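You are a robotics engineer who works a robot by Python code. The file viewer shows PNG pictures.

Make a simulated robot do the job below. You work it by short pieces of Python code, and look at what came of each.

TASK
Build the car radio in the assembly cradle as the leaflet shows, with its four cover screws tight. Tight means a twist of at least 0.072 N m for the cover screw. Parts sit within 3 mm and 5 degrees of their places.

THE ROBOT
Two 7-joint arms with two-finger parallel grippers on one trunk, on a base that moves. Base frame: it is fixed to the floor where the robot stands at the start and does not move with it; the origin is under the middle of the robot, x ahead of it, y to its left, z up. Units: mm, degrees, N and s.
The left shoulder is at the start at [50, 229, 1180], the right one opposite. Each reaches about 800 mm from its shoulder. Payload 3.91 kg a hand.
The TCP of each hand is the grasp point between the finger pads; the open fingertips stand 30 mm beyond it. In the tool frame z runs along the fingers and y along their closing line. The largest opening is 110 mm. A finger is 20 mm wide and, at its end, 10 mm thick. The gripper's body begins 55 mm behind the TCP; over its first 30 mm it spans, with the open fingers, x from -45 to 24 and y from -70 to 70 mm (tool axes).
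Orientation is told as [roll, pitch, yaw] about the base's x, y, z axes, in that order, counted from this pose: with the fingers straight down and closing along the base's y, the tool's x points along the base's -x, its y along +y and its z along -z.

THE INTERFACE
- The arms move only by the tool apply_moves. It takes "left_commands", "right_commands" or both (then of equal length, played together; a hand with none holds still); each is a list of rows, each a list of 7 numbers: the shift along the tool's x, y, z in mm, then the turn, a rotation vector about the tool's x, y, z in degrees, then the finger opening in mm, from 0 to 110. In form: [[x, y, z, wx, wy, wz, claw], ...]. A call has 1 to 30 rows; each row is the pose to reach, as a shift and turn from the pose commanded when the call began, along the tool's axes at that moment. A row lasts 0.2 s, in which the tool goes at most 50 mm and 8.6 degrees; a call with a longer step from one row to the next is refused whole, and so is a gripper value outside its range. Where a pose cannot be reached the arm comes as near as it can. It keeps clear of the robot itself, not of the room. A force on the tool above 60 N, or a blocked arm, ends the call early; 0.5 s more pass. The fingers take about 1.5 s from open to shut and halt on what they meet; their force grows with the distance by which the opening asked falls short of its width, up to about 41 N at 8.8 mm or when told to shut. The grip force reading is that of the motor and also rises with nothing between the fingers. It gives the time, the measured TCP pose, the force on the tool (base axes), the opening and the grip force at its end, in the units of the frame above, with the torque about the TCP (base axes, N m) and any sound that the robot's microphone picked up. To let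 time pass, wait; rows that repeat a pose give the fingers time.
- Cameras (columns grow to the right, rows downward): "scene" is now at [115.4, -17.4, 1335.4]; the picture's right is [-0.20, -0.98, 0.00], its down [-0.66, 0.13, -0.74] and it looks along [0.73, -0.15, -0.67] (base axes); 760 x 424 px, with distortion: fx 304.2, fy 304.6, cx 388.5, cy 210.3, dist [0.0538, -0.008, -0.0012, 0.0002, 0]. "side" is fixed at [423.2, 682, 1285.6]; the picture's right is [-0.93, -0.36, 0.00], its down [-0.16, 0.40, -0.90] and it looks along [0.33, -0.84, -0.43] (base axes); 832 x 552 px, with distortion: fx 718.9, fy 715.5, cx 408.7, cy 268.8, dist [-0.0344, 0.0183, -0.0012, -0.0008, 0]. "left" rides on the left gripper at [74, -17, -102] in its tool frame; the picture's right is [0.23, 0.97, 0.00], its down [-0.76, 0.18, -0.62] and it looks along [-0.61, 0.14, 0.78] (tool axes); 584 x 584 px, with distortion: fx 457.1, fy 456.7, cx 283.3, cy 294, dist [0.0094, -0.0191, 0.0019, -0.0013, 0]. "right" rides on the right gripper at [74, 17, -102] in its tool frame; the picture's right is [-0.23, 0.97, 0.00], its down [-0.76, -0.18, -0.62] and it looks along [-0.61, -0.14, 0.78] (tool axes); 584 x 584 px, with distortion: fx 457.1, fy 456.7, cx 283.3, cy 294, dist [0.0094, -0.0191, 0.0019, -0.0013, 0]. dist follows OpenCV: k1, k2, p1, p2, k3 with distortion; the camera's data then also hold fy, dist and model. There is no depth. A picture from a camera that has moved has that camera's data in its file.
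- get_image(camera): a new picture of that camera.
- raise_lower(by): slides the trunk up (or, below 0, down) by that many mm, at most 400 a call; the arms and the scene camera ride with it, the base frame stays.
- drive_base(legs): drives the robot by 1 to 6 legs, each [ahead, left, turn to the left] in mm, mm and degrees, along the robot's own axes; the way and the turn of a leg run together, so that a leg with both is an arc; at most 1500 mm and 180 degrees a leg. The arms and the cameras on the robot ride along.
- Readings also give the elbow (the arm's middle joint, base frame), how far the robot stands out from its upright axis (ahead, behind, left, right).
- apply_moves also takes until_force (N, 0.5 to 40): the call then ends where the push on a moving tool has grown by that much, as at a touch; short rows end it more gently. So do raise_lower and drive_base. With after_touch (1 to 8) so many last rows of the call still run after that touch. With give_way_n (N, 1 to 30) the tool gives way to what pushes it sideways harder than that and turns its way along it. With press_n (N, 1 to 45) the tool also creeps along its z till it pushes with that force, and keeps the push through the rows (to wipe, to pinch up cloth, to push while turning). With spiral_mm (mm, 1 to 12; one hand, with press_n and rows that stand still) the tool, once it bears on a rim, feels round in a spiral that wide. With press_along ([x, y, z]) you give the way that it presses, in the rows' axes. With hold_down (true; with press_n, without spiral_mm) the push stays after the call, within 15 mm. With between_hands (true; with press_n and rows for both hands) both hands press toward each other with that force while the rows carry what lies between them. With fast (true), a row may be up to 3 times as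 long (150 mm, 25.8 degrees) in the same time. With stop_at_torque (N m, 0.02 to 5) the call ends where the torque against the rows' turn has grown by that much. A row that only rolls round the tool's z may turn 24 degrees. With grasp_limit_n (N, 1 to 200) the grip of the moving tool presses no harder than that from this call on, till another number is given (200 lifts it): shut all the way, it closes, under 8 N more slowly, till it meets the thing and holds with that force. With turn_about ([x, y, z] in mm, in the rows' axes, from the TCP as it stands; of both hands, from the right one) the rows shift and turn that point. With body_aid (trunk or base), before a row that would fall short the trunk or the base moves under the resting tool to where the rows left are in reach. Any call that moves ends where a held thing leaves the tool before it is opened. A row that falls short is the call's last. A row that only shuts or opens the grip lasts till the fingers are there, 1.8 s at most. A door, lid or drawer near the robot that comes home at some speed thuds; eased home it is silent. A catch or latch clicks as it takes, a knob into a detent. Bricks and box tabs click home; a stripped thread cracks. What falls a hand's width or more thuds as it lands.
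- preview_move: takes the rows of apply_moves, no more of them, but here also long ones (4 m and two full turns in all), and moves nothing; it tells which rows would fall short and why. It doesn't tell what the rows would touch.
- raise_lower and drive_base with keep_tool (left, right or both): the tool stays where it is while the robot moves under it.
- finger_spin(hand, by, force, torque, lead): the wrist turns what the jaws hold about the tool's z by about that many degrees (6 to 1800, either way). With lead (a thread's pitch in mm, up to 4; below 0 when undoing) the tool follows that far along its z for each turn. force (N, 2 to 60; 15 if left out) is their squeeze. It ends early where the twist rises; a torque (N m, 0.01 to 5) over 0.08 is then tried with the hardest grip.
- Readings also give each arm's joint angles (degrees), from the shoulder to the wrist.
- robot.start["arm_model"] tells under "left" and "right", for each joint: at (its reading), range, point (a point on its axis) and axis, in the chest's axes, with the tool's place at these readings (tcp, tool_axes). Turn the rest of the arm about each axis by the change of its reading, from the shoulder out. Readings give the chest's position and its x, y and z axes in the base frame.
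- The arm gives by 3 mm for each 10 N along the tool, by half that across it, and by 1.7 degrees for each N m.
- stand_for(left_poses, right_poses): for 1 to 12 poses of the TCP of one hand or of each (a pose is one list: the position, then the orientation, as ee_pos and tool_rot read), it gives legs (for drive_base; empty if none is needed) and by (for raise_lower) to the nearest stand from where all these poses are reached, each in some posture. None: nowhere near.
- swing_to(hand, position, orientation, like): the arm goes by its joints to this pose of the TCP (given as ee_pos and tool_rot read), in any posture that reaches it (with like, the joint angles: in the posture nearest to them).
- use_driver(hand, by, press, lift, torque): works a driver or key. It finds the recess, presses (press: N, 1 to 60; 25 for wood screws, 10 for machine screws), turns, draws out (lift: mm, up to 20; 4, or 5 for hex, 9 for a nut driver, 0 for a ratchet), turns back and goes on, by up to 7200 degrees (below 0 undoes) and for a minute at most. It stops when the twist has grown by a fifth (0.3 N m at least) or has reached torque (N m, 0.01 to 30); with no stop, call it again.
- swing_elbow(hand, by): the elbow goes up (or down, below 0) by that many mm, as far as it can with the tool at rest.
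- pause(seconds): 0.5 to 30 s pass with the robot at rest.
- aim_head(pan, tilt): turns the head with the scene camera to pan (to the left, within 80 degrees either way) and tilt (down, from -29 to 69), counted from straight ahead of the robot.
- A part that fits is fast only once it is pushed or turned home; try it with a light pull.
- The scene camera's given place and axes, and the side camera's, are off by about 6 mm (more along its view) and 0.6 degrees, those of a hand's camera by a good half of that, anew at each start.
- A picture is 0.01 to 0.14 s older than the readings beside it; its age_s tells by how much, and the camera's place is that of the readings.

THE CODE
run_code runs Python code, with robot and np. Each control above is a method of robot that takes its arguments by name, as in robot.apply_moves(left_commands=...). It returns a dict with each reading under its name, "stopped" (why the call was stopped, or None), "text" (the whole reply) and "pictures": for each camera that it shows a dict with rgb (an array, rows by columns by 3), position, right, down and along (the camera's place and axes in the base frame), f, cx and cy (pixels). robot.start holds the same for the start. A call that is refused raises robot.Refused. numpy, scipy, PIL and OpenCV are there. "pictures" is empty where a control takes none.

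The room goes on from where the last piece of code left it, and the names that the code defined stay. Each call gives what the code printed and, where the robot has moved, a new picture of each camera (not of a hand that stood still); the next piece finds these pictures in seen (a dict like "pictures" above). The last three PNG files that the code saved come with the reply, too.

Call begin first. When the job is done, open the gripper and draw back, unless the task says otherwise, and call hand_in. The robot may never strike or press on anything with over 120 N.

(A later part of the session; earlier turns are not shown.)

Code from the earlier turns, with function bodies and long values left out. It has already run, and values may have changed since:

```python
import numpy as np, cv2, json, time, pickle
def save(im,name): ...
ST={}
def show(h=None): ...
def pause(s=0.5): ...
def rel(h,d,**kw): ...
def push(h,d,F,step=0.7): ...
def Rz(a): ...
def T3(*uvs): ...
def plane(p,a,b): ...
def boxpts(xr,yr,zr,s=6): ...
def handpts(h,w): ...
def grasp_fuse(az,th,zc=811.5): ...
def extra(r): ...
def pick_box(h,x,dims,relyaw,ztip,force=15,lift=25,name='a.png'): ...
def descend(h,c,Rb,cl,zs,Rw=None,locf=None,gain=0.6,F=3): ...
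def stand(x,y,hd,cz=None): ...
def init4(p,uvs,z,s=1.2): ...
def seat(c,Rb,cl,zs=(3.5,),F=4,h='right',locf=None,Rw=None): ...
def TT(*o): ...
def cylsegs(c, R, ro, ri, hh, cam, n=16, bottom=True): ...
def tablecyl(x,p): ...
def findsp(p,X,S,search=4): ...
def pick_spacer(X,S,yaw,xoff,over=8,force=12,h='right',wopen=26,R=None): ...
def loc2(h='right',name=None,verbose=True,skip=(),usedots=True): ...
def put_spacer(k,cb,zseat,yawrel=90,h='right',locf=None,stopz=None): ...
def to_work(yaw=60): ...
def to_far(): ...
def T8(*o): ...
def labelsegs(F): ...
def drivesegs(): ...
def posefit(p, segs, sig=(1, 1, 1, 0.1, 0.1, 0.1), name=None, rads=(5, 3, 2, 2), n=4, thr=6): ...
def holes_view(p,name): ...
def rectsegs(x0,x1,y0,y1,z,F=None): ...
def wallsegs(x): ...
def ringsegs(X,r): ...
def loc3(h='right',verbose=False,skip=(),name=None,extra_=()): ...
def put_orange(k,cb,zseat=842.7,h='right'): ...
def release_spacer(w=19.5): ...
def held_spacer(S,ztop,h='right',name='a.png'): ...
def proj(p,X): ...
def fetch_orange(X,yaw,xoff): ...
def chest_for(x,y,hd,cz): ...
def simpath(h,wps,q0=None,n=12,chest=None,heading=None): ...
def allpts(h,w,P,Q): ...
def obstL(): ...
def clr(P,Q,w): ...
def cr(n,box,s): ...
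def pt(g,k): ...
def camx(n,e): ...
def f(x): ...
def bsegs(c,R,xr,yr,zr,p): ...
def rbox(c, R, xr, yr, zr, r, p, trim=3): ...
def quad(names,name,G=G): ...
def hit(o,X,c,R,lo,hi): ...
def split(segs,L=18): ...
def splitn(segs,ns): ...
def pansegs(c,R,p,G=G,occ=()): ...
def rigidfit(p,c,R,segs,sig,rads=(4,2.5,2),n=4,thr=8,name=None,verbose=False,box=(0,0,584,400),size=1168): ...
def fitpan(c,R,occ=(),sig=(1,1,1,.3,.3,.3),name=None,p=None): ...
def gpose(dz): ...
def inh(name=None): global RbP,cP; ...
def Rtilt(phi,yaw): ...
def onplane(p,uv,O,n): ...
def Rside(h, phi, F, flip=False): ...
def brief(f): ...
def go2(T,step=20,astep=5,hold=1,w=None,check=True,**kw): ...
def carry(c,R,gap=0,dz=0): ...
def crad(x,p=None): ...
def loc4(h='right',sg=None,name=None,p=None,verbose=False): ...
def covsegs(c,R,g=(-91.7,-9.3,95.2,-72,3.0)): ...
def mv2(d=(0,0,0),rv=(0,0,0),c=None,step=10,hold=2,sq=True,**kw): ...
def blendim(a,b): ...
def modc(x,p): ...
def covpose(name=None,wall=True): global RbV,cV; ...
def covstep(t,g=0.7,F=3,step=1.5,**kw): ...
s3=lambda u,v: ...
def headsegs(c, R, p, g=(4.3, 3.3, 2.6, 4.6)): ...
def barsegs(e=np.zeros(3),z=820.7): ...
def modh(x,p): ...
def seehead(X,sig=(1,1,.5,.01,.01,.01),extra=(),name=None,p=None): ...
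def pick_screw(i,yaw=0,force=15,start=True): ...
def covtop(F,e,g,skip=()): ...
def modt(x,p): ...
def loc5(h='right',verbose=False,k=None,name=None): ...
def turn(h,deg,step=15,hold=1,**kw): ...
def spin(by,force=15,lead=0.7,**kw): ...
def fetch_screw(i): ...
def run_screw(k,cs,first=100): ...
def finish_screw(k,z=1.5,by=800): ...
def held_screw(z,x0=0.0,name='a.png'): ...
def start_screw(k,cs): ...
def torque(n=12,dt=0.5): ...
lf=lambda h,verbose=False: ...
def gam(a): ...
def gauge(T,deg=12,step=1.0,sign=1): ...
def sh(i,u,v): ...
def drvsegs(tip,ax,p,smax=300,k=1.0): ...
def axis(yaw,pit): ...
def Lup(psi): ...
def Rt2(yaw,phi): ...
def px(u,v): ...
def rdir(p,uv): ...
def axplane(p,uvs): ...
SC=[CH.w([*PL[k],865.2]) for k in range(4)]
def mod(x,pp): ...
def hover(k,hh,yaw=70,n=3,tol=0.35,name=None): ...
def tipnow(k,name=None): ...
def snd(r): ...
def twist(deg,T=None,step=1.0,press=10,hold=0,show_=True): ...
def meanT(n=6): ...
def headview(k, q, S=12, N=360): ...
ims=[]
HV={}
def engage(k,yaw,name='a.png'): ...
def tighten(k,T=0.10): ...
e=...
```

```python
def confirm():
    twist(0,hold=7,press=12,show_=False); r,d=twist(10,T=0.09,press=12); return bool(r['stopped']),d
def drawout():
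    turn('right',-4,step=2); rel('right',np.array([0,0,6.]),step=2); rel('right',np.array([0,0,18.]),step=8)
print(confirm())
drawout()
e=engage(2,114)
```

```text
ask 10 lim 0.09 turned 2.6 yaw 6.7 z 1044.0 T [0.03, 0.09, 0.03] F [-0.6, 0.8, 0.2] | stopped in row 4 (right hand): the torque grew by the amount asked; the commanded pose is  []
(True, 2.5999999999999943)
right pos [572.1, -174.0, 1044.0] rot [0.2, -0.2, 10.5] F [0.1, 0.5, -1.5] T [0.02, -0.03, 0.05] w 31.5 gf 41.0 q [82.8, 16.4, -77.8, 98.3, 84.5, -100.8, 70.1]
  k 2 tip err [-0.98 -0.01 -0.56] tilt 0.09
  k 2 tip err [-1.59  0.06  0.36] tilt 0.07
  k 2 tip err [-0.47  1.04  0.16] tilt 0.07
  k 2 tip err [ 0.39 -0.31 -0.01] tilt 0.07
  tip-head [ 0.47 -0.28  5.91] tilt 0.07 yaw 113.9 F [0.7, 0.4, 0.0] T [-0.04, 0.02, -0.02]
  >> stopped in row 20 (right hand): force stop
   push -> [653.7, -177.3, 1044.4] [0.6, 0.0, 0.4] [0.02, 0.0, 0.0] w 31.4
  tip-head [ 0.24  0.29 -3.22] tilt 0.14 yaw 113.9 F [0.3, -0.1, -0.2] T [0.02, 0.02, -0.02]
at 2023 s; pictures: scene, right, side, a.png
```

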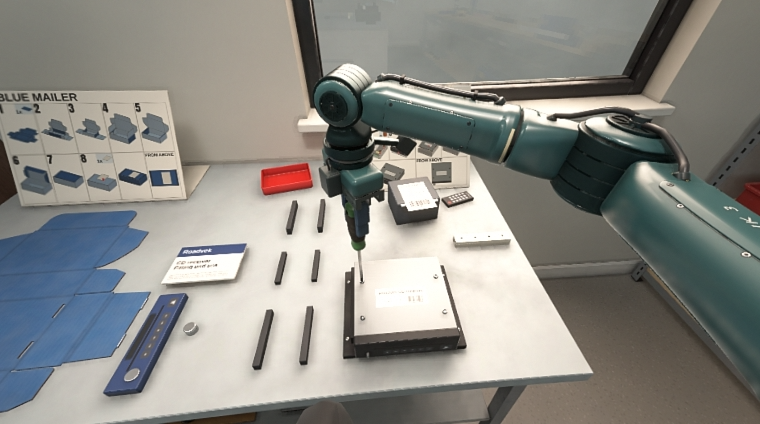

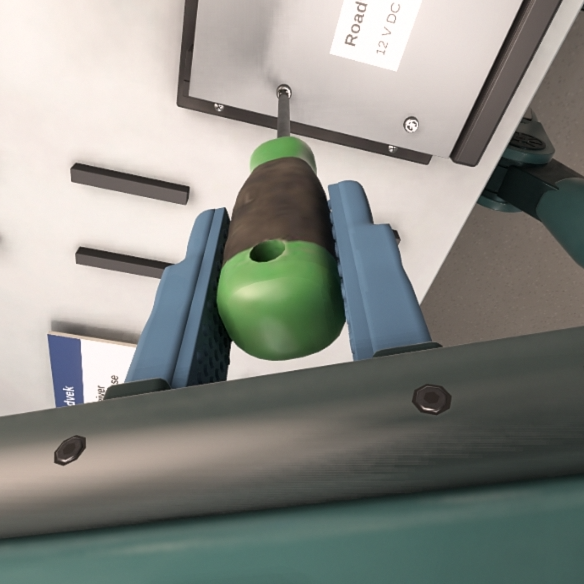

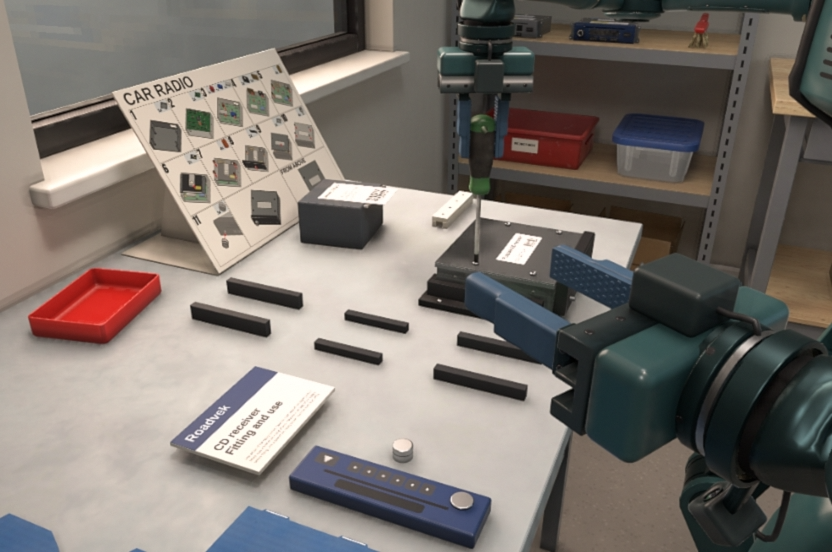

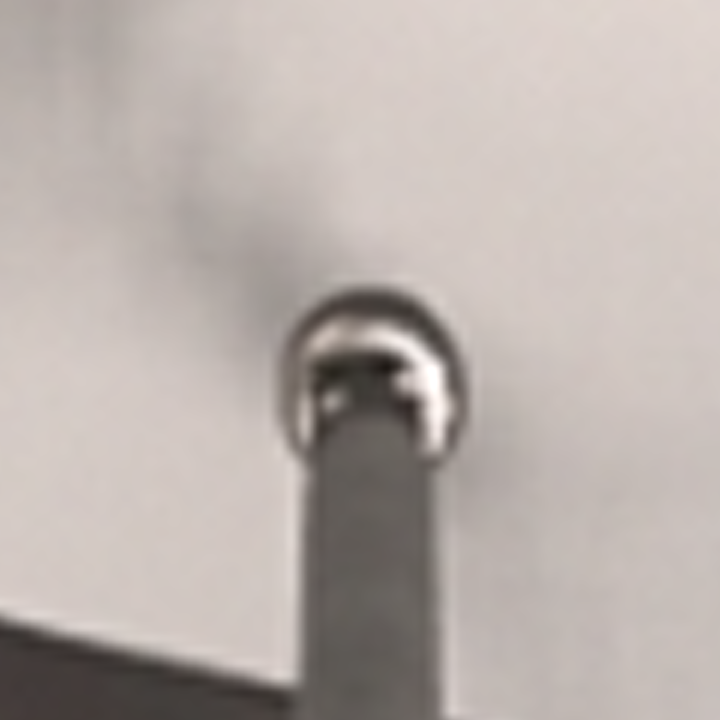

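```python
twist(0,hold=8,press=12); e=tipnow(2)
if e[2]<-2.7:
    r=tighten(2); meanT(3); e=tipnow(2,'a.png'); print(confirm())
```

```text
ask 0 lim None turned 0.0 yaw 113.9 z 1044.4 T [-0.1, 0.1, 0.0] F [-0.9, -1.2, 11.0] | - []
  tip-head [ 0.11  0.1  -2.55] tilt 0.06 yaw 113.9 F [-0.9, -1.2, 11.0] T [-0.1, 0.1, 0.0]
at 2025 s; pictures: scene, left, side
```

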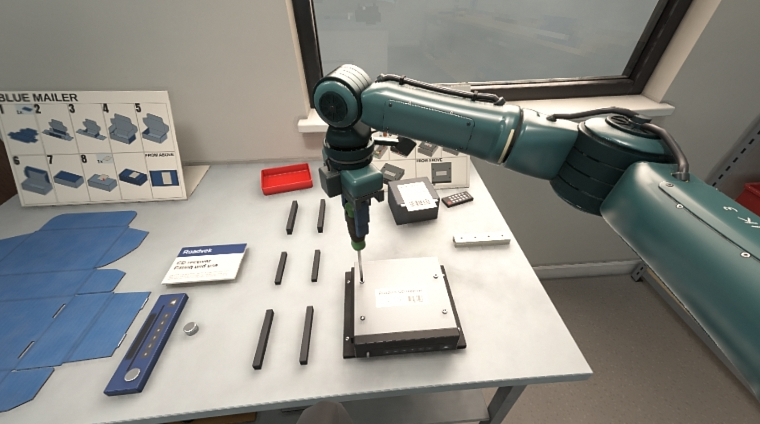

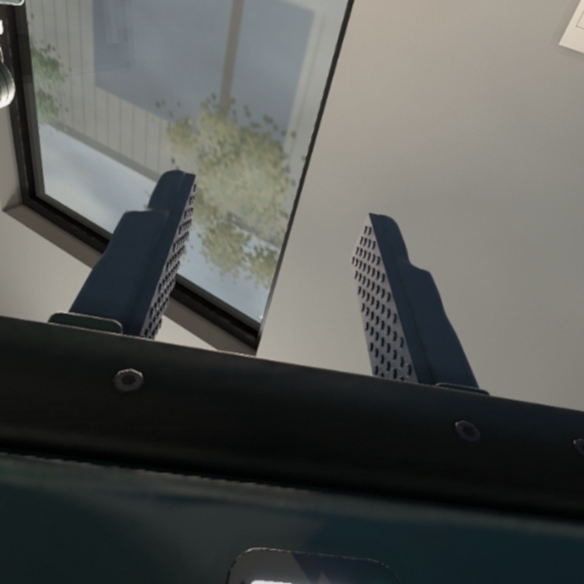

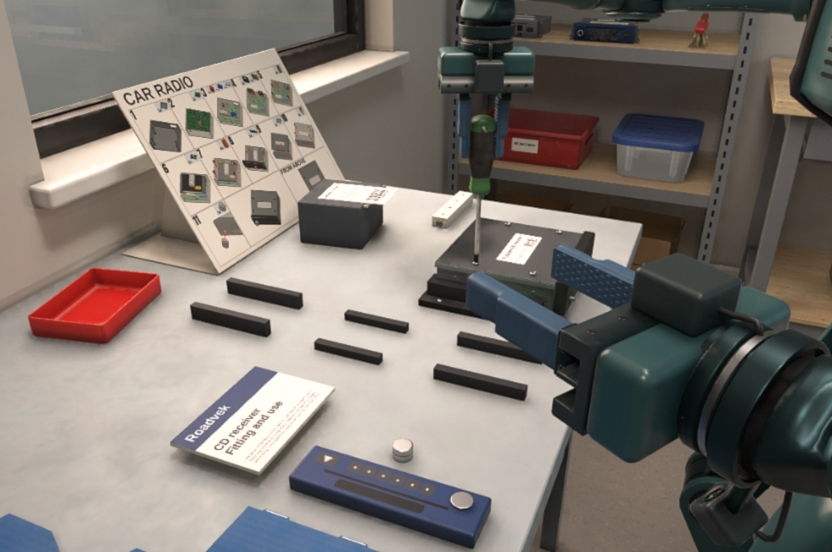

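```python
twist(0,hold=4,press=12)
r=tighten(2); meanT(3); e=tipnow(2,'a.png'); print(confirm())
```

```text
ask 0 lim None turned 0.0 yaw 113.9 z 1044.4 T [-0.09, 0.12, 0.0] F [-0.6, -0.3, 10.8] | - []
  ask 28 lim 0.1 turned 27.6 yaw 86.3 z 1044.4 T [-0.1, 0.12, 0.01] F [-0.3, -0.8, 11.2] | - []
  tip-head [ 0.46  0.16 -3.51] tilt 0.04 yaw 87.9 F [0.1, -0.7, 11.3] T [-0.03, 0.17, 0.04]
  ask 28 lim 0.1 turned 20.5 yaw 67.4 z 1044.4 T [0.03, 0.12, 0.06] F [0.4, 0.6, -0.7] | stopped in row 22 (right hand): the torque grew by the amount asked; the commanded pose is []
total 46.1
  static Tz [0.03, 0.04, 0.02] mean 0.03 F [-1.0, 0.6, -0.1]
  tip-head [ 0.49 -0.06 -3.08] tilt 0.18 yaw 67.3 F [-1.0, 0.6, -0.1] T [0.05, 0.11, 0.02]
  ask 10 lim 0.09 turned 3.1 yaw 64.1 z 1044.8 T [0.01, 0.14, 0.02] F [-0.7, -0.2, -0.5] | stopped in row 4 (right hand): the torque grew by the amount asked; the commanded pose is  []
(True, 3.1000000000000227)
at 2048 s; pictures: scene, right, side, a.png
```

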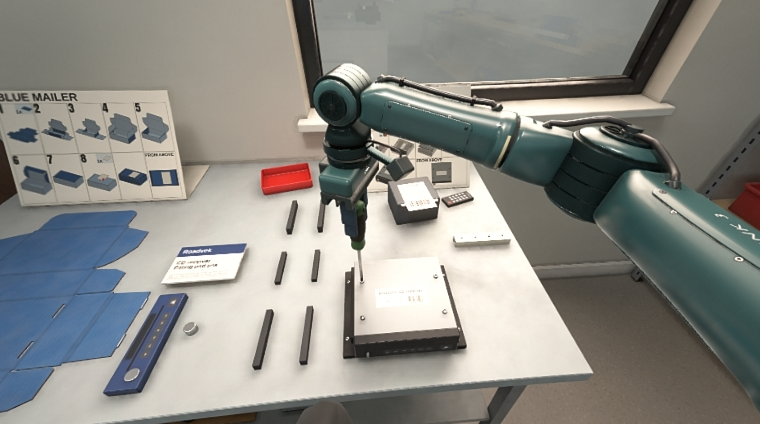

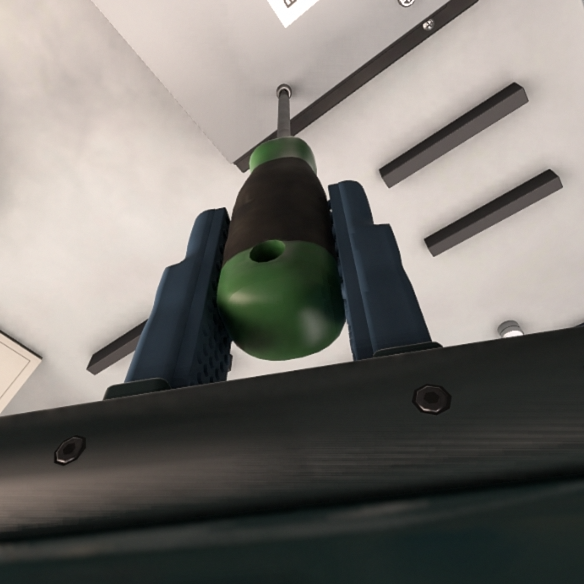

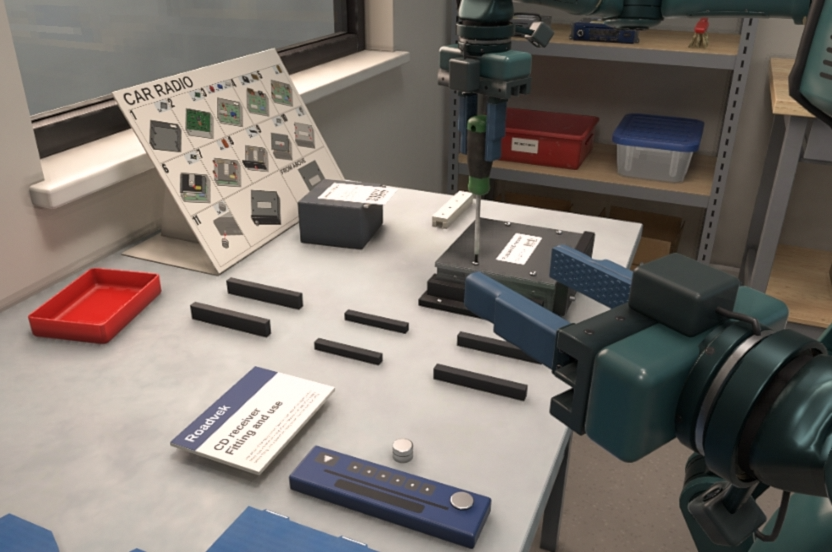

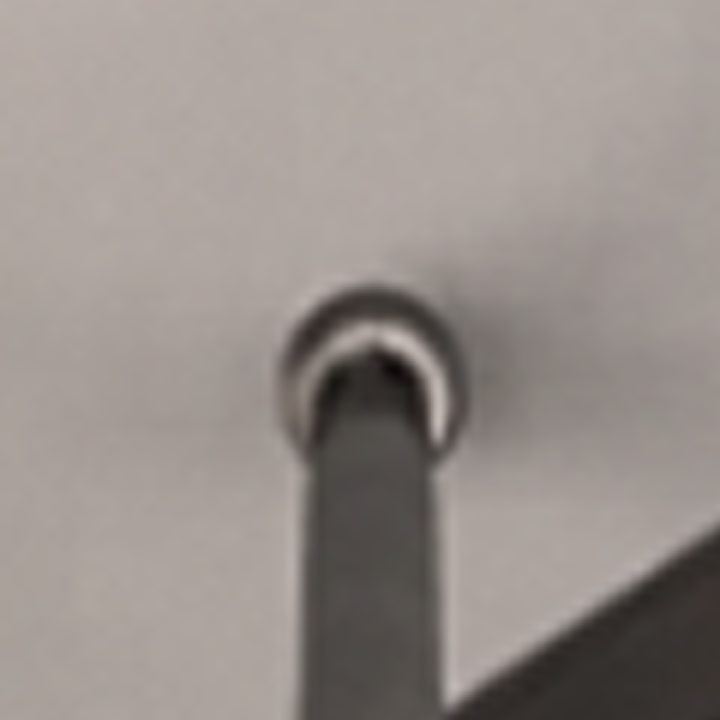

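```python
drawout()
e=engage(1,75)
twist(0,hold=8,press=12); e=tipnow(1)
```

```text
right pos [653.9, -177.5, 1044.8] rot [0.2, 0.3, 68.2] F [-0.1, 0.3, 0.2] T [0.05, 0.15, -0.01] w 31.4 gf 41.2 q [84.6, 11.3, -78.6, 77.1, 82.7, -99.2, -3.5]
  k 1 tip err [-0.7   1.2   0.79] tilt 0.04
  k 1 tip err [ 0.1  -0.56 -0.09] tilt 0.05
  tip-head [-0.11 -0.59  6.18] tilt 0.05 yaw 75.1 F [-0.8, 0.9, -1.2] T [0.0, 0.02, -0.01]
  >> stopped in row 18 (right hand): force stop
   push -> [565.5, -326.7, 1045.4] [0.3, 0.7, -0.1] [-0.01, -0.02, -0.01] w 31.4
  tip-head [ 0.18  0.27 -2.85] tilt 0.14 yaw 75.1 F [0.5, 0.2, -0.9] T [0.04, -0.01, 0.0]
  ask 0 lim None turned 0.0 yaw 75.1 z 1045.4 T [-0.1, 0.13, 0.03] F [-0.1, -0.7, 9.1] | - []
  tip-head [ 0.2   0.29 -2.88] tilt 0.2 yaw 75.1 F [-0.1, -0.7, 9.1] T [-0.1, 0.13, 0.03]
at 2064 s; pictures: scene, right, left, side, a.png
```

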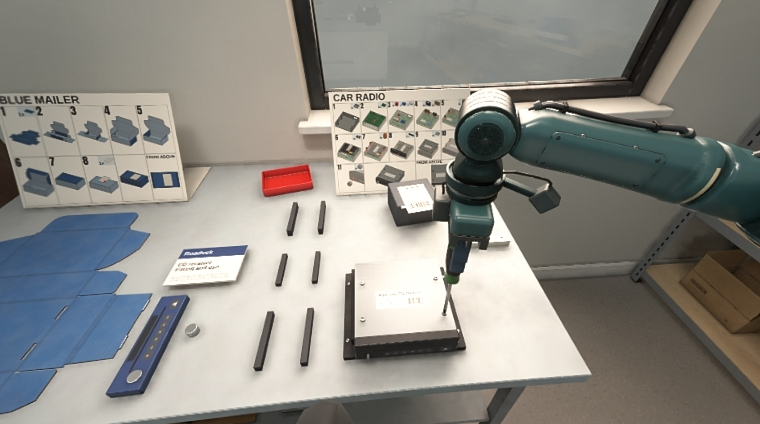

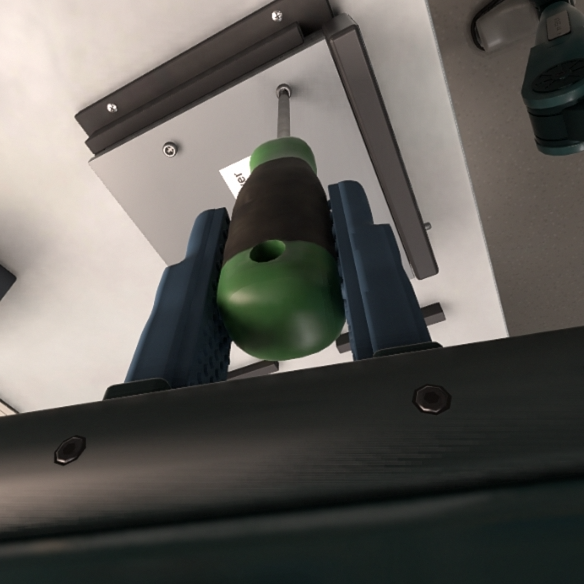

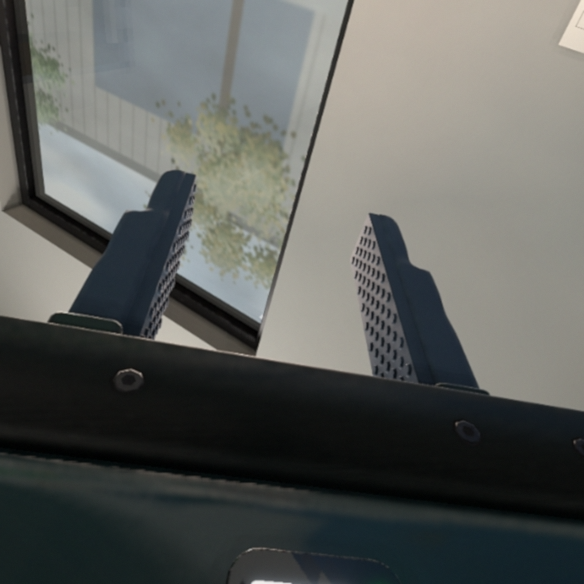

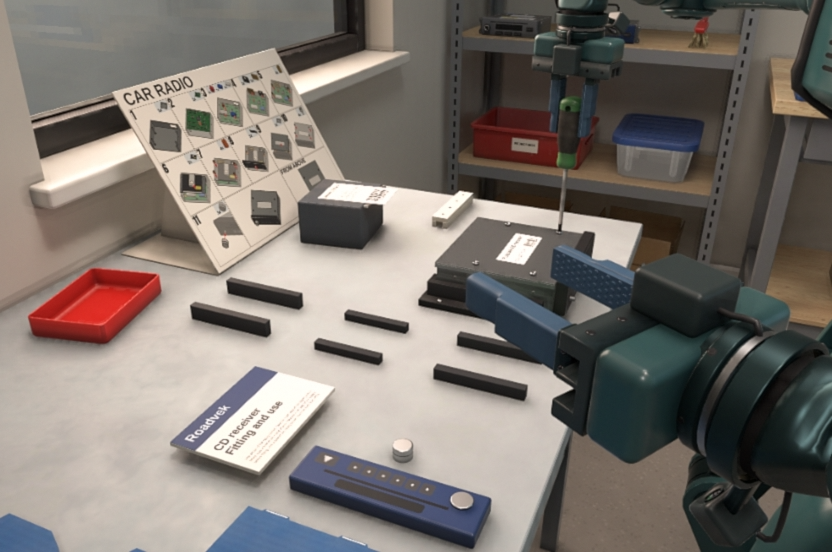

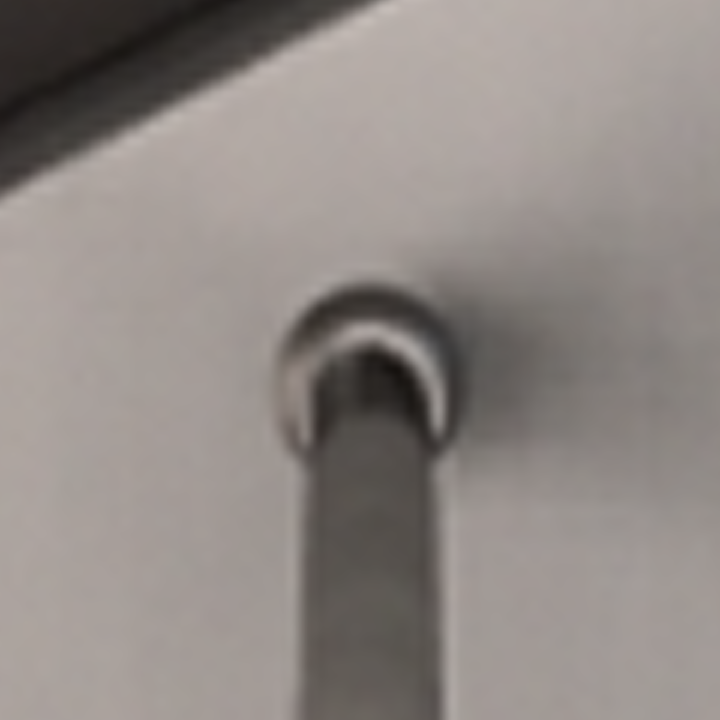

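```python
r=tighten(1); meanT(3); e=tipnow(1,'a.png'); print(confirm())
```

```text
ask 28 lim 0.1 turned 27.8 yaw 47.3 z 1045.4 T [-0.03, 0.17, 0.07] F [-0.5, -0.4, 12.5] | - []
  tip-head [ 0.56  0.13 -3.18] tilt 0.33 yaw 48.9 F [-0.3, -0.2, 10.0] T [-0.03, 0.02, -0.04]
  ask 28 lim 0.1 turned 27.6 yaw 21.3 z 1045.3 T [-0.01, 0.17, 0.02] F [-1.6, -0.3, 12.4] | - []
  tip-head [ 0.21 -0.31 -3.26] tilt 0.12 yaw 22.6 F [-1.0, -0.2, 9.7] T [-0.06, 0.11, -0.03]
  ask 28 lim 0.1 turned 12.8 yaw 9.8 z 1045.0 T [0.05, 0.07, -0.01] F [-1.0, 0.1, -0.9] | stopped in row 15 (right hand): the torque grew by the amount asked; the commanded pose is []
total 64.2
  static Tz [-0.03, 0.02, -0.01] mean -0.007 F [-0.9, -0.2, -1.1]
  tip-head [ 0.07 -0.37 -3.31] tilt 0.14 yaw 9.8 F [-0.9, -0.2, -1.1] T [0.04, 0.12, -0.01]
  ask 10 lim 0.09 turned 10.0 yaw -0.2 z 1044.9 T [-0.07, 0.26, 0.13] F [-1.7, 0.0, 10.9] | - []
(False, 10.0)
at 2094 s; pictures: scene, right, side, a.png
```

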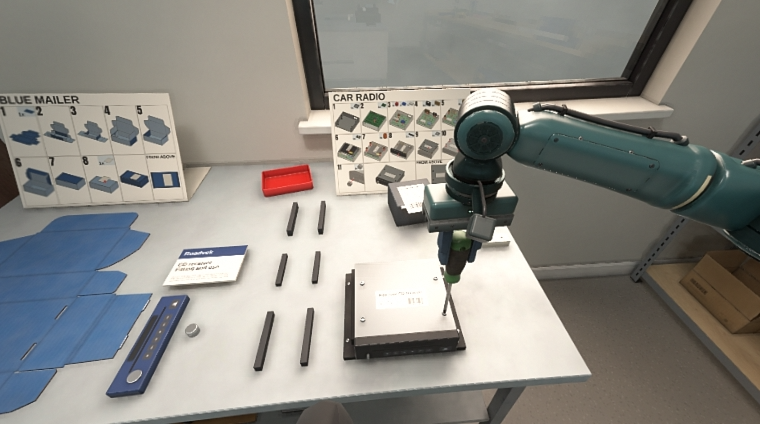

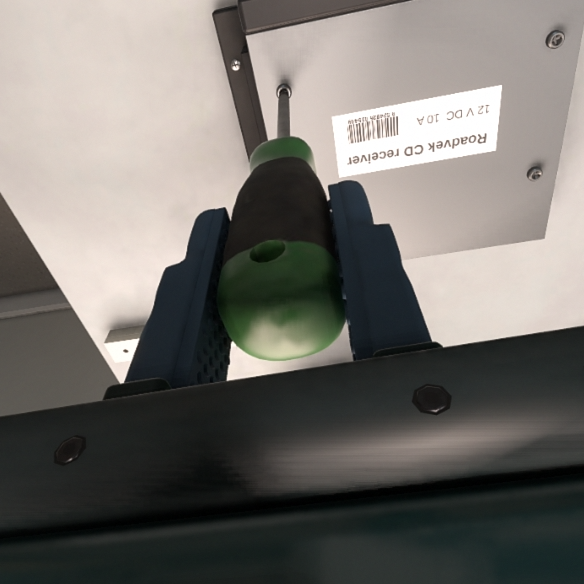

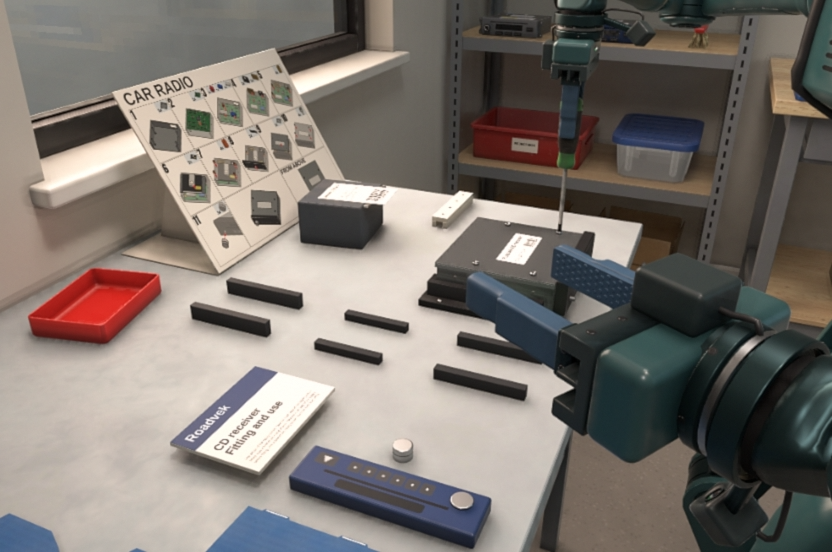

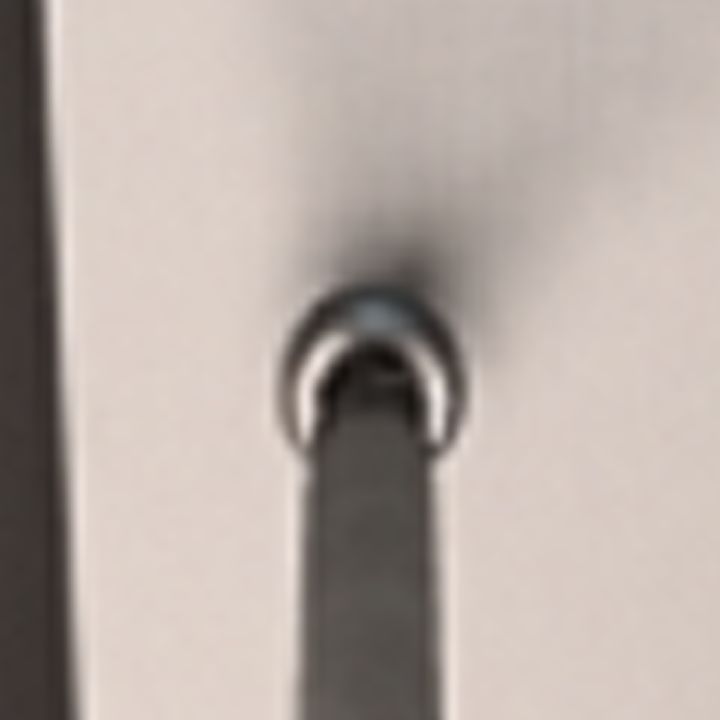

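```python
meanT(6)
twist(-2,press=12,hold=3); meanT(4)
r,d=twist(8,T=0.09,press=12)
```

```text
static Tz [0.06, 0.02, 0.03, 0.02, 0.03, 0.01] mean 0.028 F [-2.1, 0.4, 10.3]
  ask -2 lim None turned -1.9 yaw 1.6 z 1044.9 T [-0.02, 0.3, -0.02] F [-0.3, -0.3, 10.9] | - []
  static Tz [-0.04, 0.0, 0.02, 0.01] mean -0.003 F [-1.3, -0.1, 10.0]
  ask 8 lim 0.09 turned 7.6 yaw -6.0 z 1044.7 T [-0.05, 0.13, 0.04] F [-0.6, 0.2, 11.2] | - []
at 2103 s; pictures: scene, right, side
```

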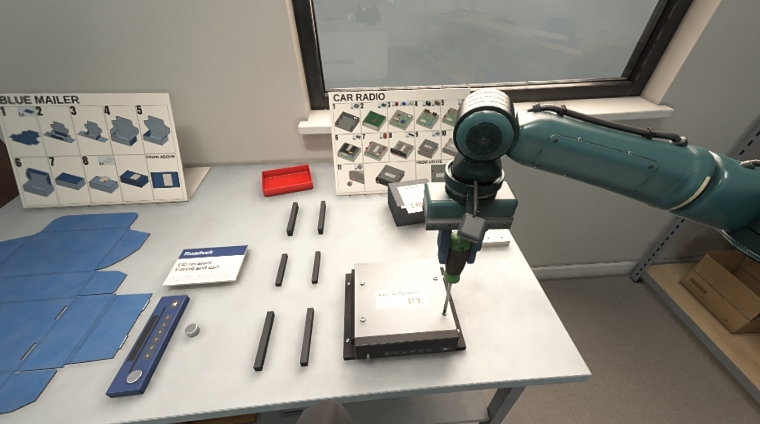

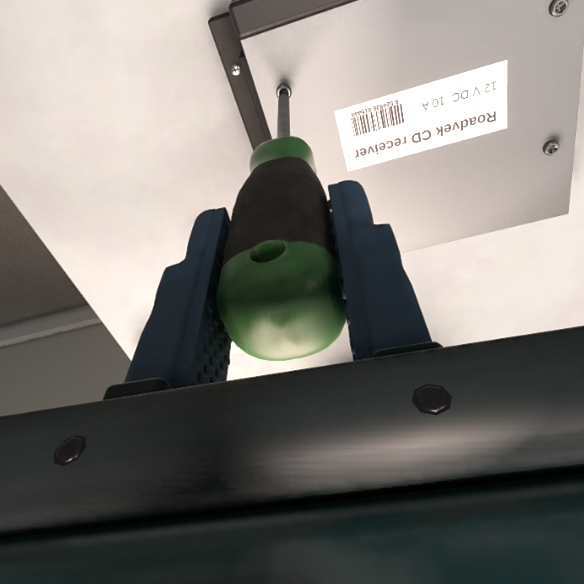

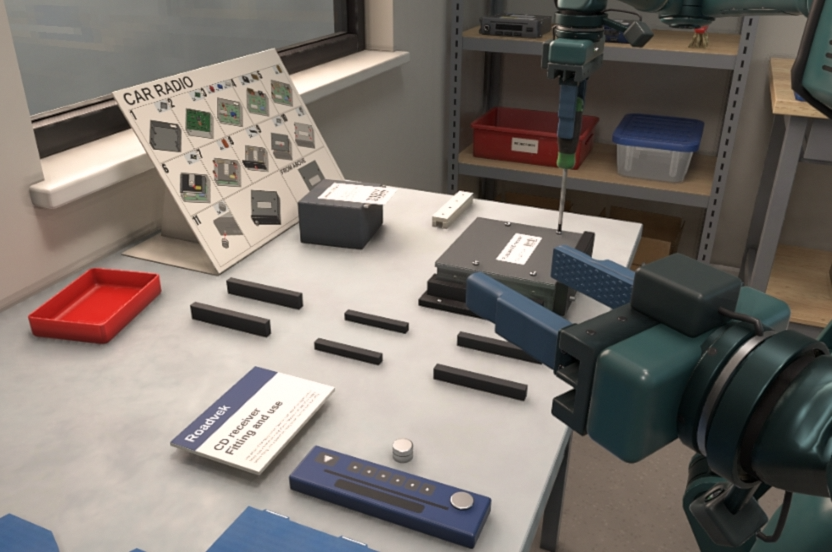

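```python
print(r['text'][-700:])
for T in (0.06,0.07,0.08,0.09):
    twist(-1.5,press=12,hold=7,show_=False)
    r,d=twist(7,T=T,press=12)
    if not r['stopped']: break
e=tipnow(1,'a.png')
```

```text
, -134.2]
left_elbow: [87.2, 343.9, 1275.9]
right_ee_pos: [567.1, -325.2, 1044.7]
right_tool_rot: [-0.2, 0.0, -6.0]
right_ft_force: [-0.6, 0.2, 11.2]
right_wrist_torque: [-0.05, 0.13, 0.04]
right_width: 31.4
right_gripper_force: 40.6
right_joint angles: [78.1, 42.8, -73.4, 113.0, 85.1, -101.2, 74.5]
right_elbow: [439.7, -591.8, 1179.3]
right joints allow a turn about the tool's z of: [100.0, -240.0]
trunk travel left (down, up): [-442.0, 61.0]
robot x, y, heading: [152.8, -168.1, 0.2]
stands out: [459.0, 295.0, 658.0, 491.0]
chest position: [152.9, -166.8, 1222.5]
chest axes: [[1.0, -0.0006, 0.0007], [0.0006, 1.0, -0.0002], [-0.0007, 0.0002, 1.0]]
head pan, tilt: [-8.0, 40.1]
stops so far: 1
  ask 7 lim 0.06 turned 1.4 yaw -6.3 z 1043.7 T [0.05, 0.14, 0.07] F [-1.3, 0.1, -1.7] | stopped in row 3 (right hand): the torque grew by the amount asked; the commanded pose is  []
  ask 7 lim 0.07 turned 2.0 yaw -6.9 z 1044.3 T [0.04, 0.21, 0.02] F [-0.4, 0.7, -0.1] | stopped in row 4 (right hand): the torque grew by the amount asked; the commanded pose is  []
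  ask 7 lim 0.08 turned 2.0 yaw -7.7 z 1044.5 T [0.03, 0.14, 0.05] F [-1.3, 0.6, -0.5] | stopped in row 3 (right hand): the torque grew by the amount asked; the commanded pose is  []
  ask 7 lim 0.09 turned 2.1 yaw -7.9 z 1044.5 T [0.0, 0.18, 0.03] F [-1.6, -0.5, -0.7] | stopped in row 3 (right hand): the torque grew by the amount asked; the commanded pose is  []
  tip-head [ 0.39 -0.5  -3.68] tilt 0.44 yaw -7.9 F [-1.6, -0.5, -0.7] T [0.0, 0.18, 0.03]
at 2116 s; pictures: scene, left, side, a.png
```

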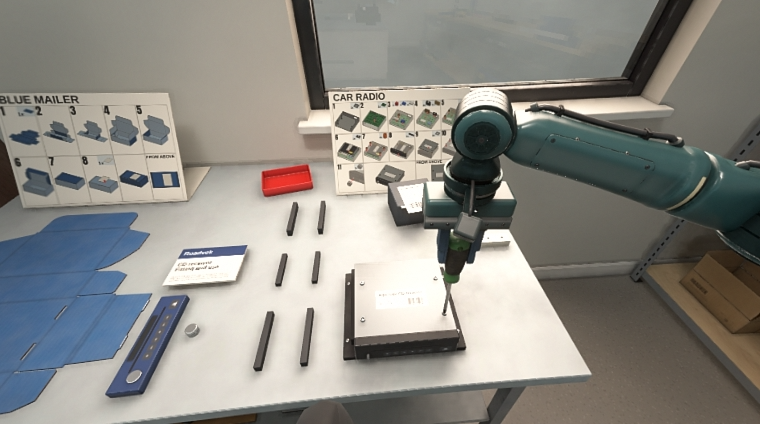

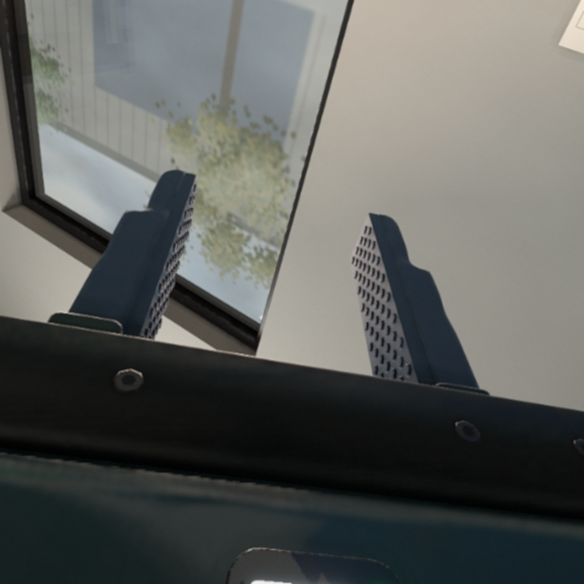

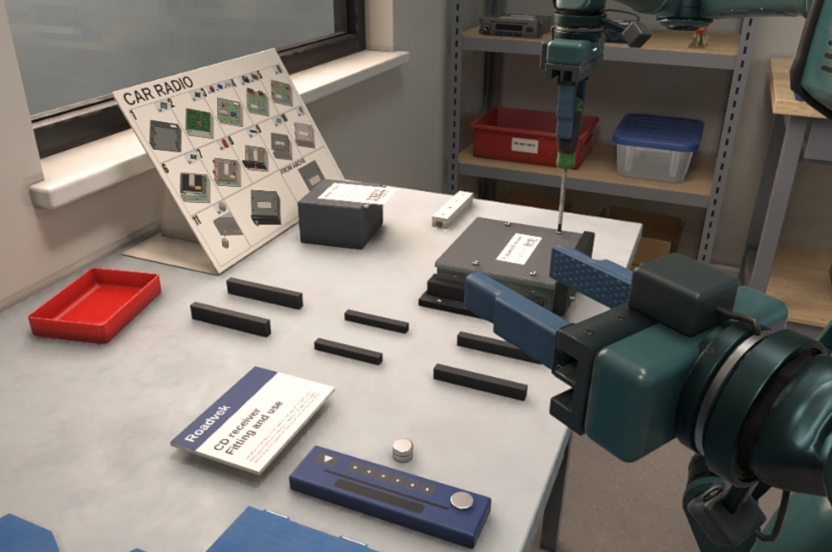

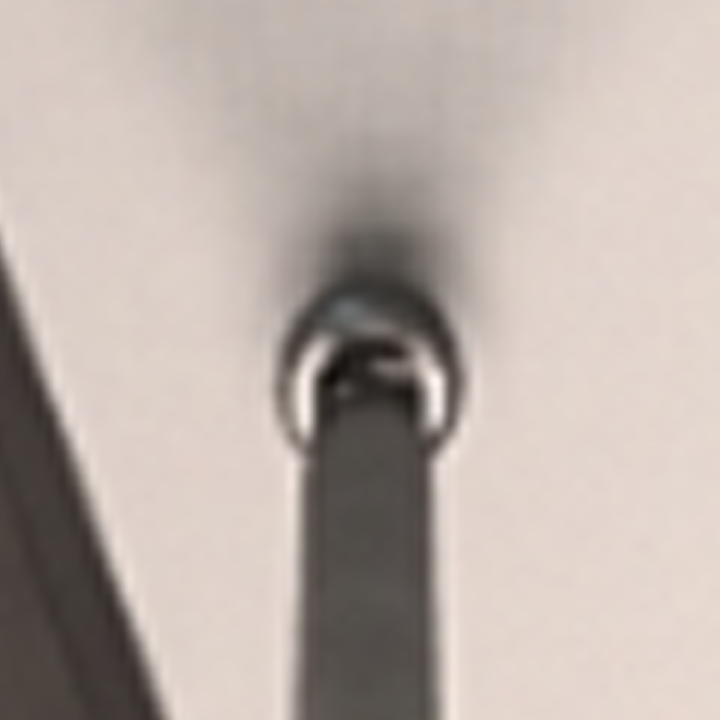

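```python
def stair(T=0.10,need=3,nmax=9):
    ok=0; y0=ST['right_tool_rot'][2]; log=[]
    for i in range(nmax):
        twist(-1.5,press=12,hold=7,show_=False)
        r,d=twist(6,T=T,press=12,show_=False); s=bool(r['stopped']) and 'torque' in r['stopped']
        log.append((s,round(d,1),ST['right_wrist_torque'][2],snd(r)))
        ok=ok+1 if s else 0
        if ok>=need: break
    print('stair',T,log,'net',round(y0-ST['right_tool_rot'][2],1),'yaw',ST['right_tool_rot'][2])
stair(0.10,need=3,nmax=6)
```

```text
stair 0.1 [(True, 2.1, 0.01, []), (True, 3.8, 0.01, []), (True, 2.4, 0.03, [])] net 4.1 yaw -12.0
at 2127 s; pictures: scene, right, side
```

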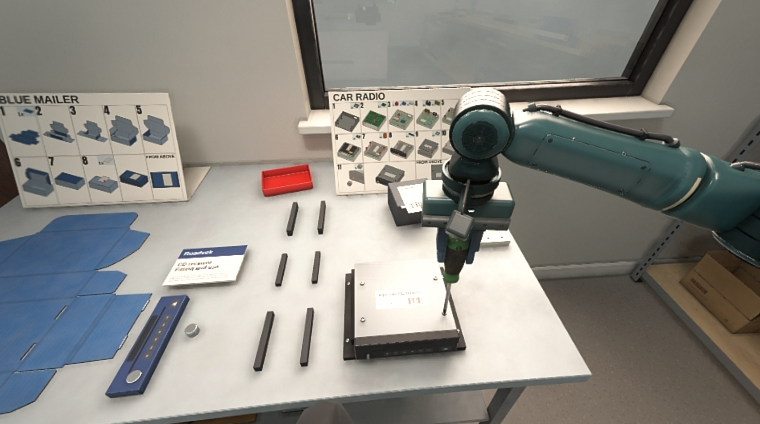

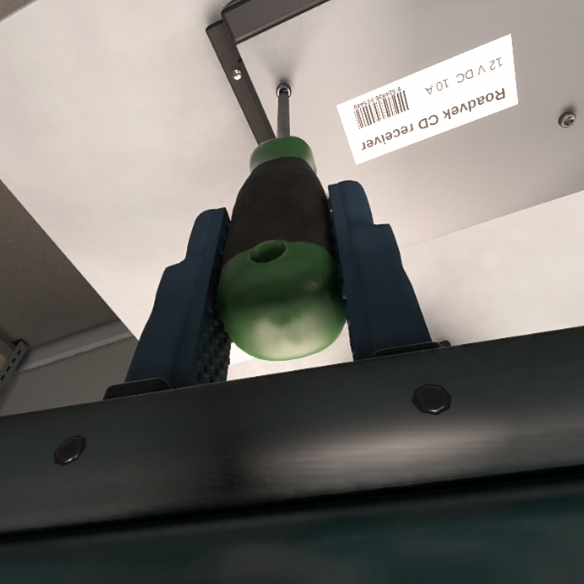

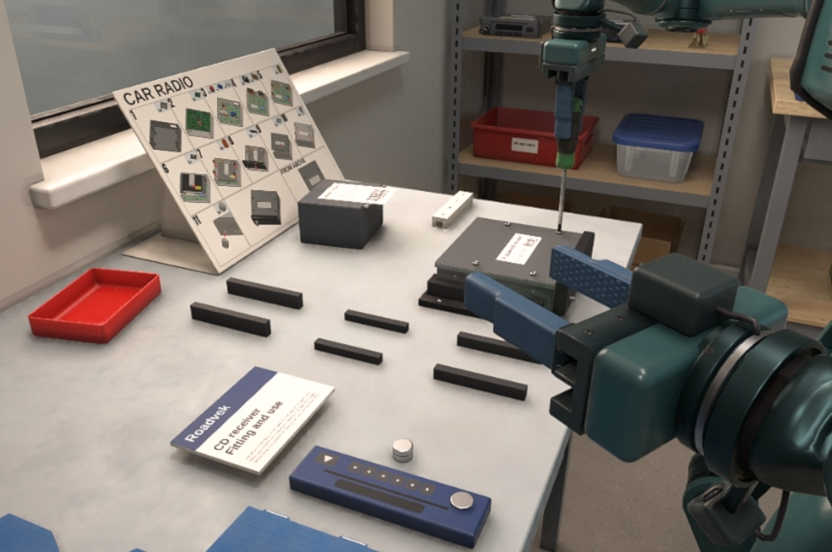

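```python
drawout()
def recheck(k,yaw):
    e=engage(k,yaw); twist(0,hold=8,press=12,show_=False); e=tipnow(k)
    if e[2]>-2.4 or ST['right_ee_pos'][2]>1046.2: print('not seated'); return False
    twist(4,T=0.1,press=12); stair(0.10,need=3,nmax=10); tipnow(k); return True
ok=recheck(3,103)
```

```text
right pos [567.8, -324.1, 1044.5] rot [-0.8, -0.1, -7.9] F [-0.4, 0.5, -1.4] T [-0.01, 0.14, 0.02] w 31.4 gf 41.2 q [77.2, 41.8, -72.3, 112.7, 84.3, -102.7, 76.6]
  k 3 tip err [-0.54  0.36  0.11] tilt 0.13
  k 3 tip err [-1.46  0.66 -0.9 ] tilt 0.11
  k 3 tip err [0.11 0.19 0.24] tilt 0.13
  tip-head [0.11 0.21 6.19] tilt 0.13 yaw 103.0 F [-0.6, -0.1, -1.1] T [-0.02, -0.01, 0.03]
  >> stopped in row 19 (right hand): force stop
   push -> [648.8, -329.6, 1043.9] [0.3, 0.4, -0.1] [0.04, 0.01, 0.03] w 31.4
  tip-head [ 0.02  0.74 -3.33] tilt 0.09 yaw 103.0 F [-0.9, -0.5, -0.1] T [0.08, 0.0, -0.02]
  tip-head [ 0.01  0.74 -3.49] tilt 0.05 yaw 102.9 F [-0.6, -1.0, 11.4] T [-0.12, 0.28, 0.0]
  ask 4 lim 0.1 turned 3.6 yaw 99.3 z 1043.9 T [-0.13, 0.16, 0.04] F [-0.7, -1.3, 11.3] | - []
stair 0.1 [(False, 5.8, 0.08, []), (True, 1.8, 0.02, []), (True, 3.0, 0.0, []), (True, 2.0, 0.05, [])] net 7.7 yaw 91.6
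  tip-head [ 0.39  0.92 -3.6 ] tilt 0.6 yaw 91.6 F [-0.3, 0.3, -0.6] T [0.04, 0.14, 0.05]
at 2159 s; pictures: scene, right, side, a.png
```

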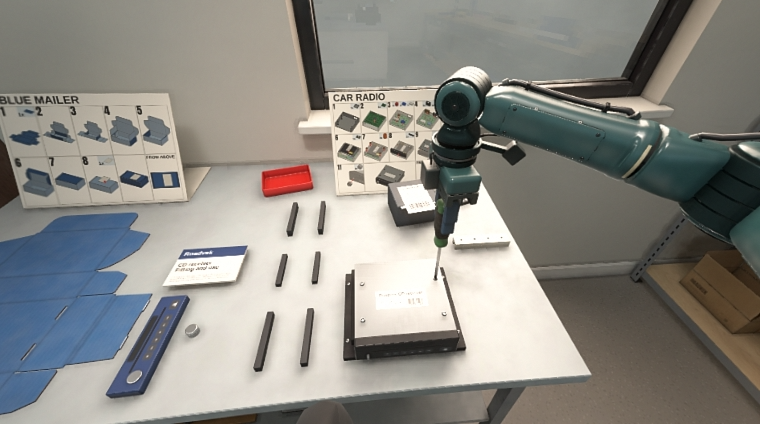

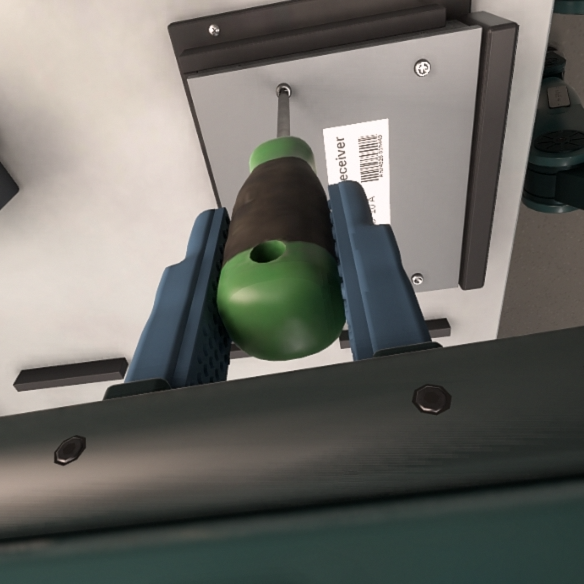

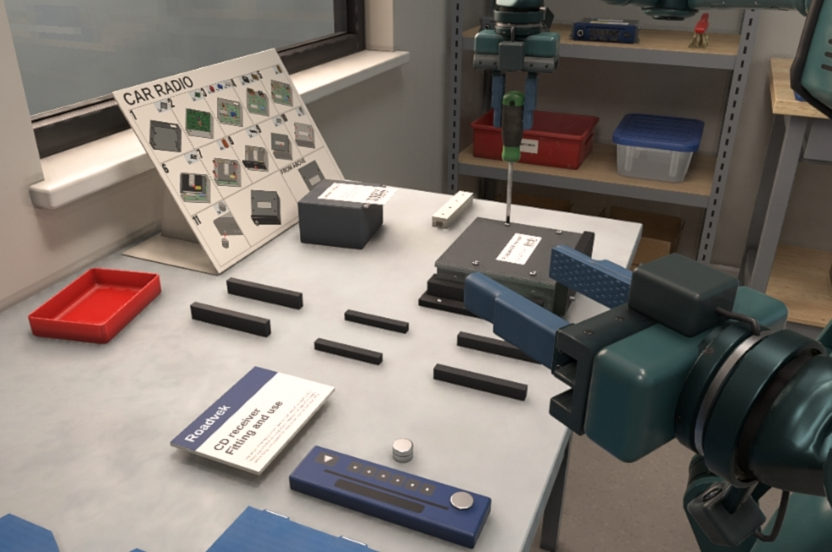

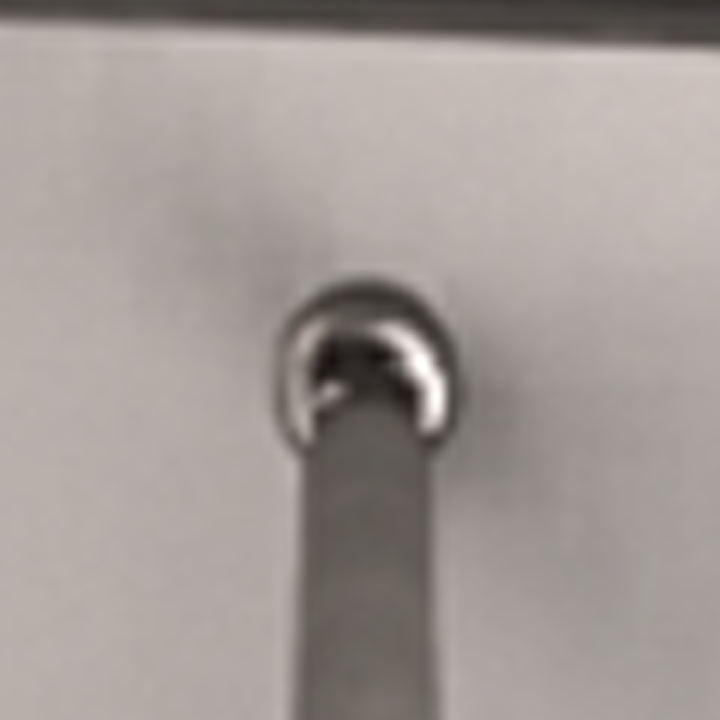

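```python
TIP=np.array([0.5,-0.5,182.1])
drawout(); ok=recheck(2,70)
if ok:
    drawout(); ok=recheck(0,103)
```

```text
right pos [648.0, -328.4, 1043.2] rot [0.4, 0.0, 95.2] F [-0.9, 0.9, -0.9] T [0.12, 0.1, -0.01] w 31.4 gf 41.3 q [82.4, 36.1, -77.4, 92.5, 84.5, -98.5, -39.9]
  k 2 tip err [-1.82 -0.01 -0.96] tilt 0.16
  k 2 tip err [-1.01  0.38  0.43] tilt 0.07
  k 2 tip err [-0.06  0.14  0.47] tilt 0.09
  tip-head [-0.08  0.11  6.56] tilt 0.09 yaw 69.9 F [-0.1, -0.9, -1.7] T [-0.01, -0.01, 0.02]
  >> stopped in row 20 (right hand): force stop
   push -> [654.4, -177.7, 1044.7] [-0.8, -0.1, 0.1] [0.0, -0.02, -0.01] w 31.4
  tip-head [ 0.1  -0.28 -3.  ] tilt 0.22 yaw 69.9 F [0.2, -0.2, -0.2] T [-0.01, -0.03, 0.01]
  tip-head [ 0.13 -0.25 -3.06] tilt 0.11 yaw 69.9 F [-0.4, -0.9, 11.8] T [-0.08, 0.08, 0.01]
  ask 4 lim 0.1 turned 3.5 yaw 66.4 z 1044.9 T [-0.01, 0.01, 0.05] F [-0.1, -0.6, 11.4] | - []
stair 0.1 [(False, 5.5, 0.04, []), (True, 3.8, 0.06, []), (True, 2.0, 0.07, []), (True, 2.5, 0.03, [])] net 9.0 yaw 57.4
  tip-head [ 0.31 -0.13 -3.07] tilt 0.5 yaw 57.4 F [0.1, -0.2, -0.4] T [0.03, 0.11, 0.03]
right pos [655.2, -176.3, 1044.6] rot [0.3, 0.3, 61.4] F [-1.9, -0.2, 0.3] T [0.0, 0.17, -0.04] w 31.4 gf 40.5 q [83.5, 11.1, -78.4, 76.9, 81.6, -98.9, 3.1]
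  k 0 tip err [-0.46  0.2  -1.03] tilt 0.1
  k 0 tip err [-1.37  0.73 -0.61] tilt 0.31
  k 0 tip err [-0.2   0.58  0.53] tilt 0.38
  k 0 tip err [-1.41 -0.31  0.09] tilt 0.37
  tip-head [-1.41 -0.31  6.09] tilt 0.37 yaw 103.0 F [0.2, 1.3, -1.1] T [0.01, 0.01, 0.01]
  >> stopped in row 19 (right hand): force stop
   push -> [572.5, -173.3, 1046.1] [-0.5, 0.7, -1.0] [0.02, -0.02, 0.0] w 31.4
  tip-head [ 0.11  0.06 -1.55] tilt 0.04 yaw 103.0 F [1.4, 1.2, -0.3] T [-0.02, -0.13, -0.01]
  tip-head [-0.17  0.37 -2.55] tilt 0.35 yaw 103.1 F [1.1, 0.3, 11.8] T [-0.05, -0.13, 0.02]
  ask 4 lim 0.1 turned 3.8 yaw 99.3 z 1045.0 T [-0.06, -0.1, 0.06] F [0.5, -1.0, 9.3] | - []
stair 0.1 [(False, 5.8, 0.09, []), (True, 3.6, 0.03, []), (True, 5.0, 0.03, []), (False, 5.6, 0.1, []), (True, 2.6, -0.03, []), (True, 2.9, 0.07, []), (True, 1.9, 0.03, [])] net 18.6 yaw 80.7
  tip-head [ 0.41  0.33 -3.64] tilt 0.75 yaw 80.7 F [-1.6, -0.1, 0.1] T [0.07, 0.08, 0.03]
at 2241 s; pictures: scene, right, side, a.png
```

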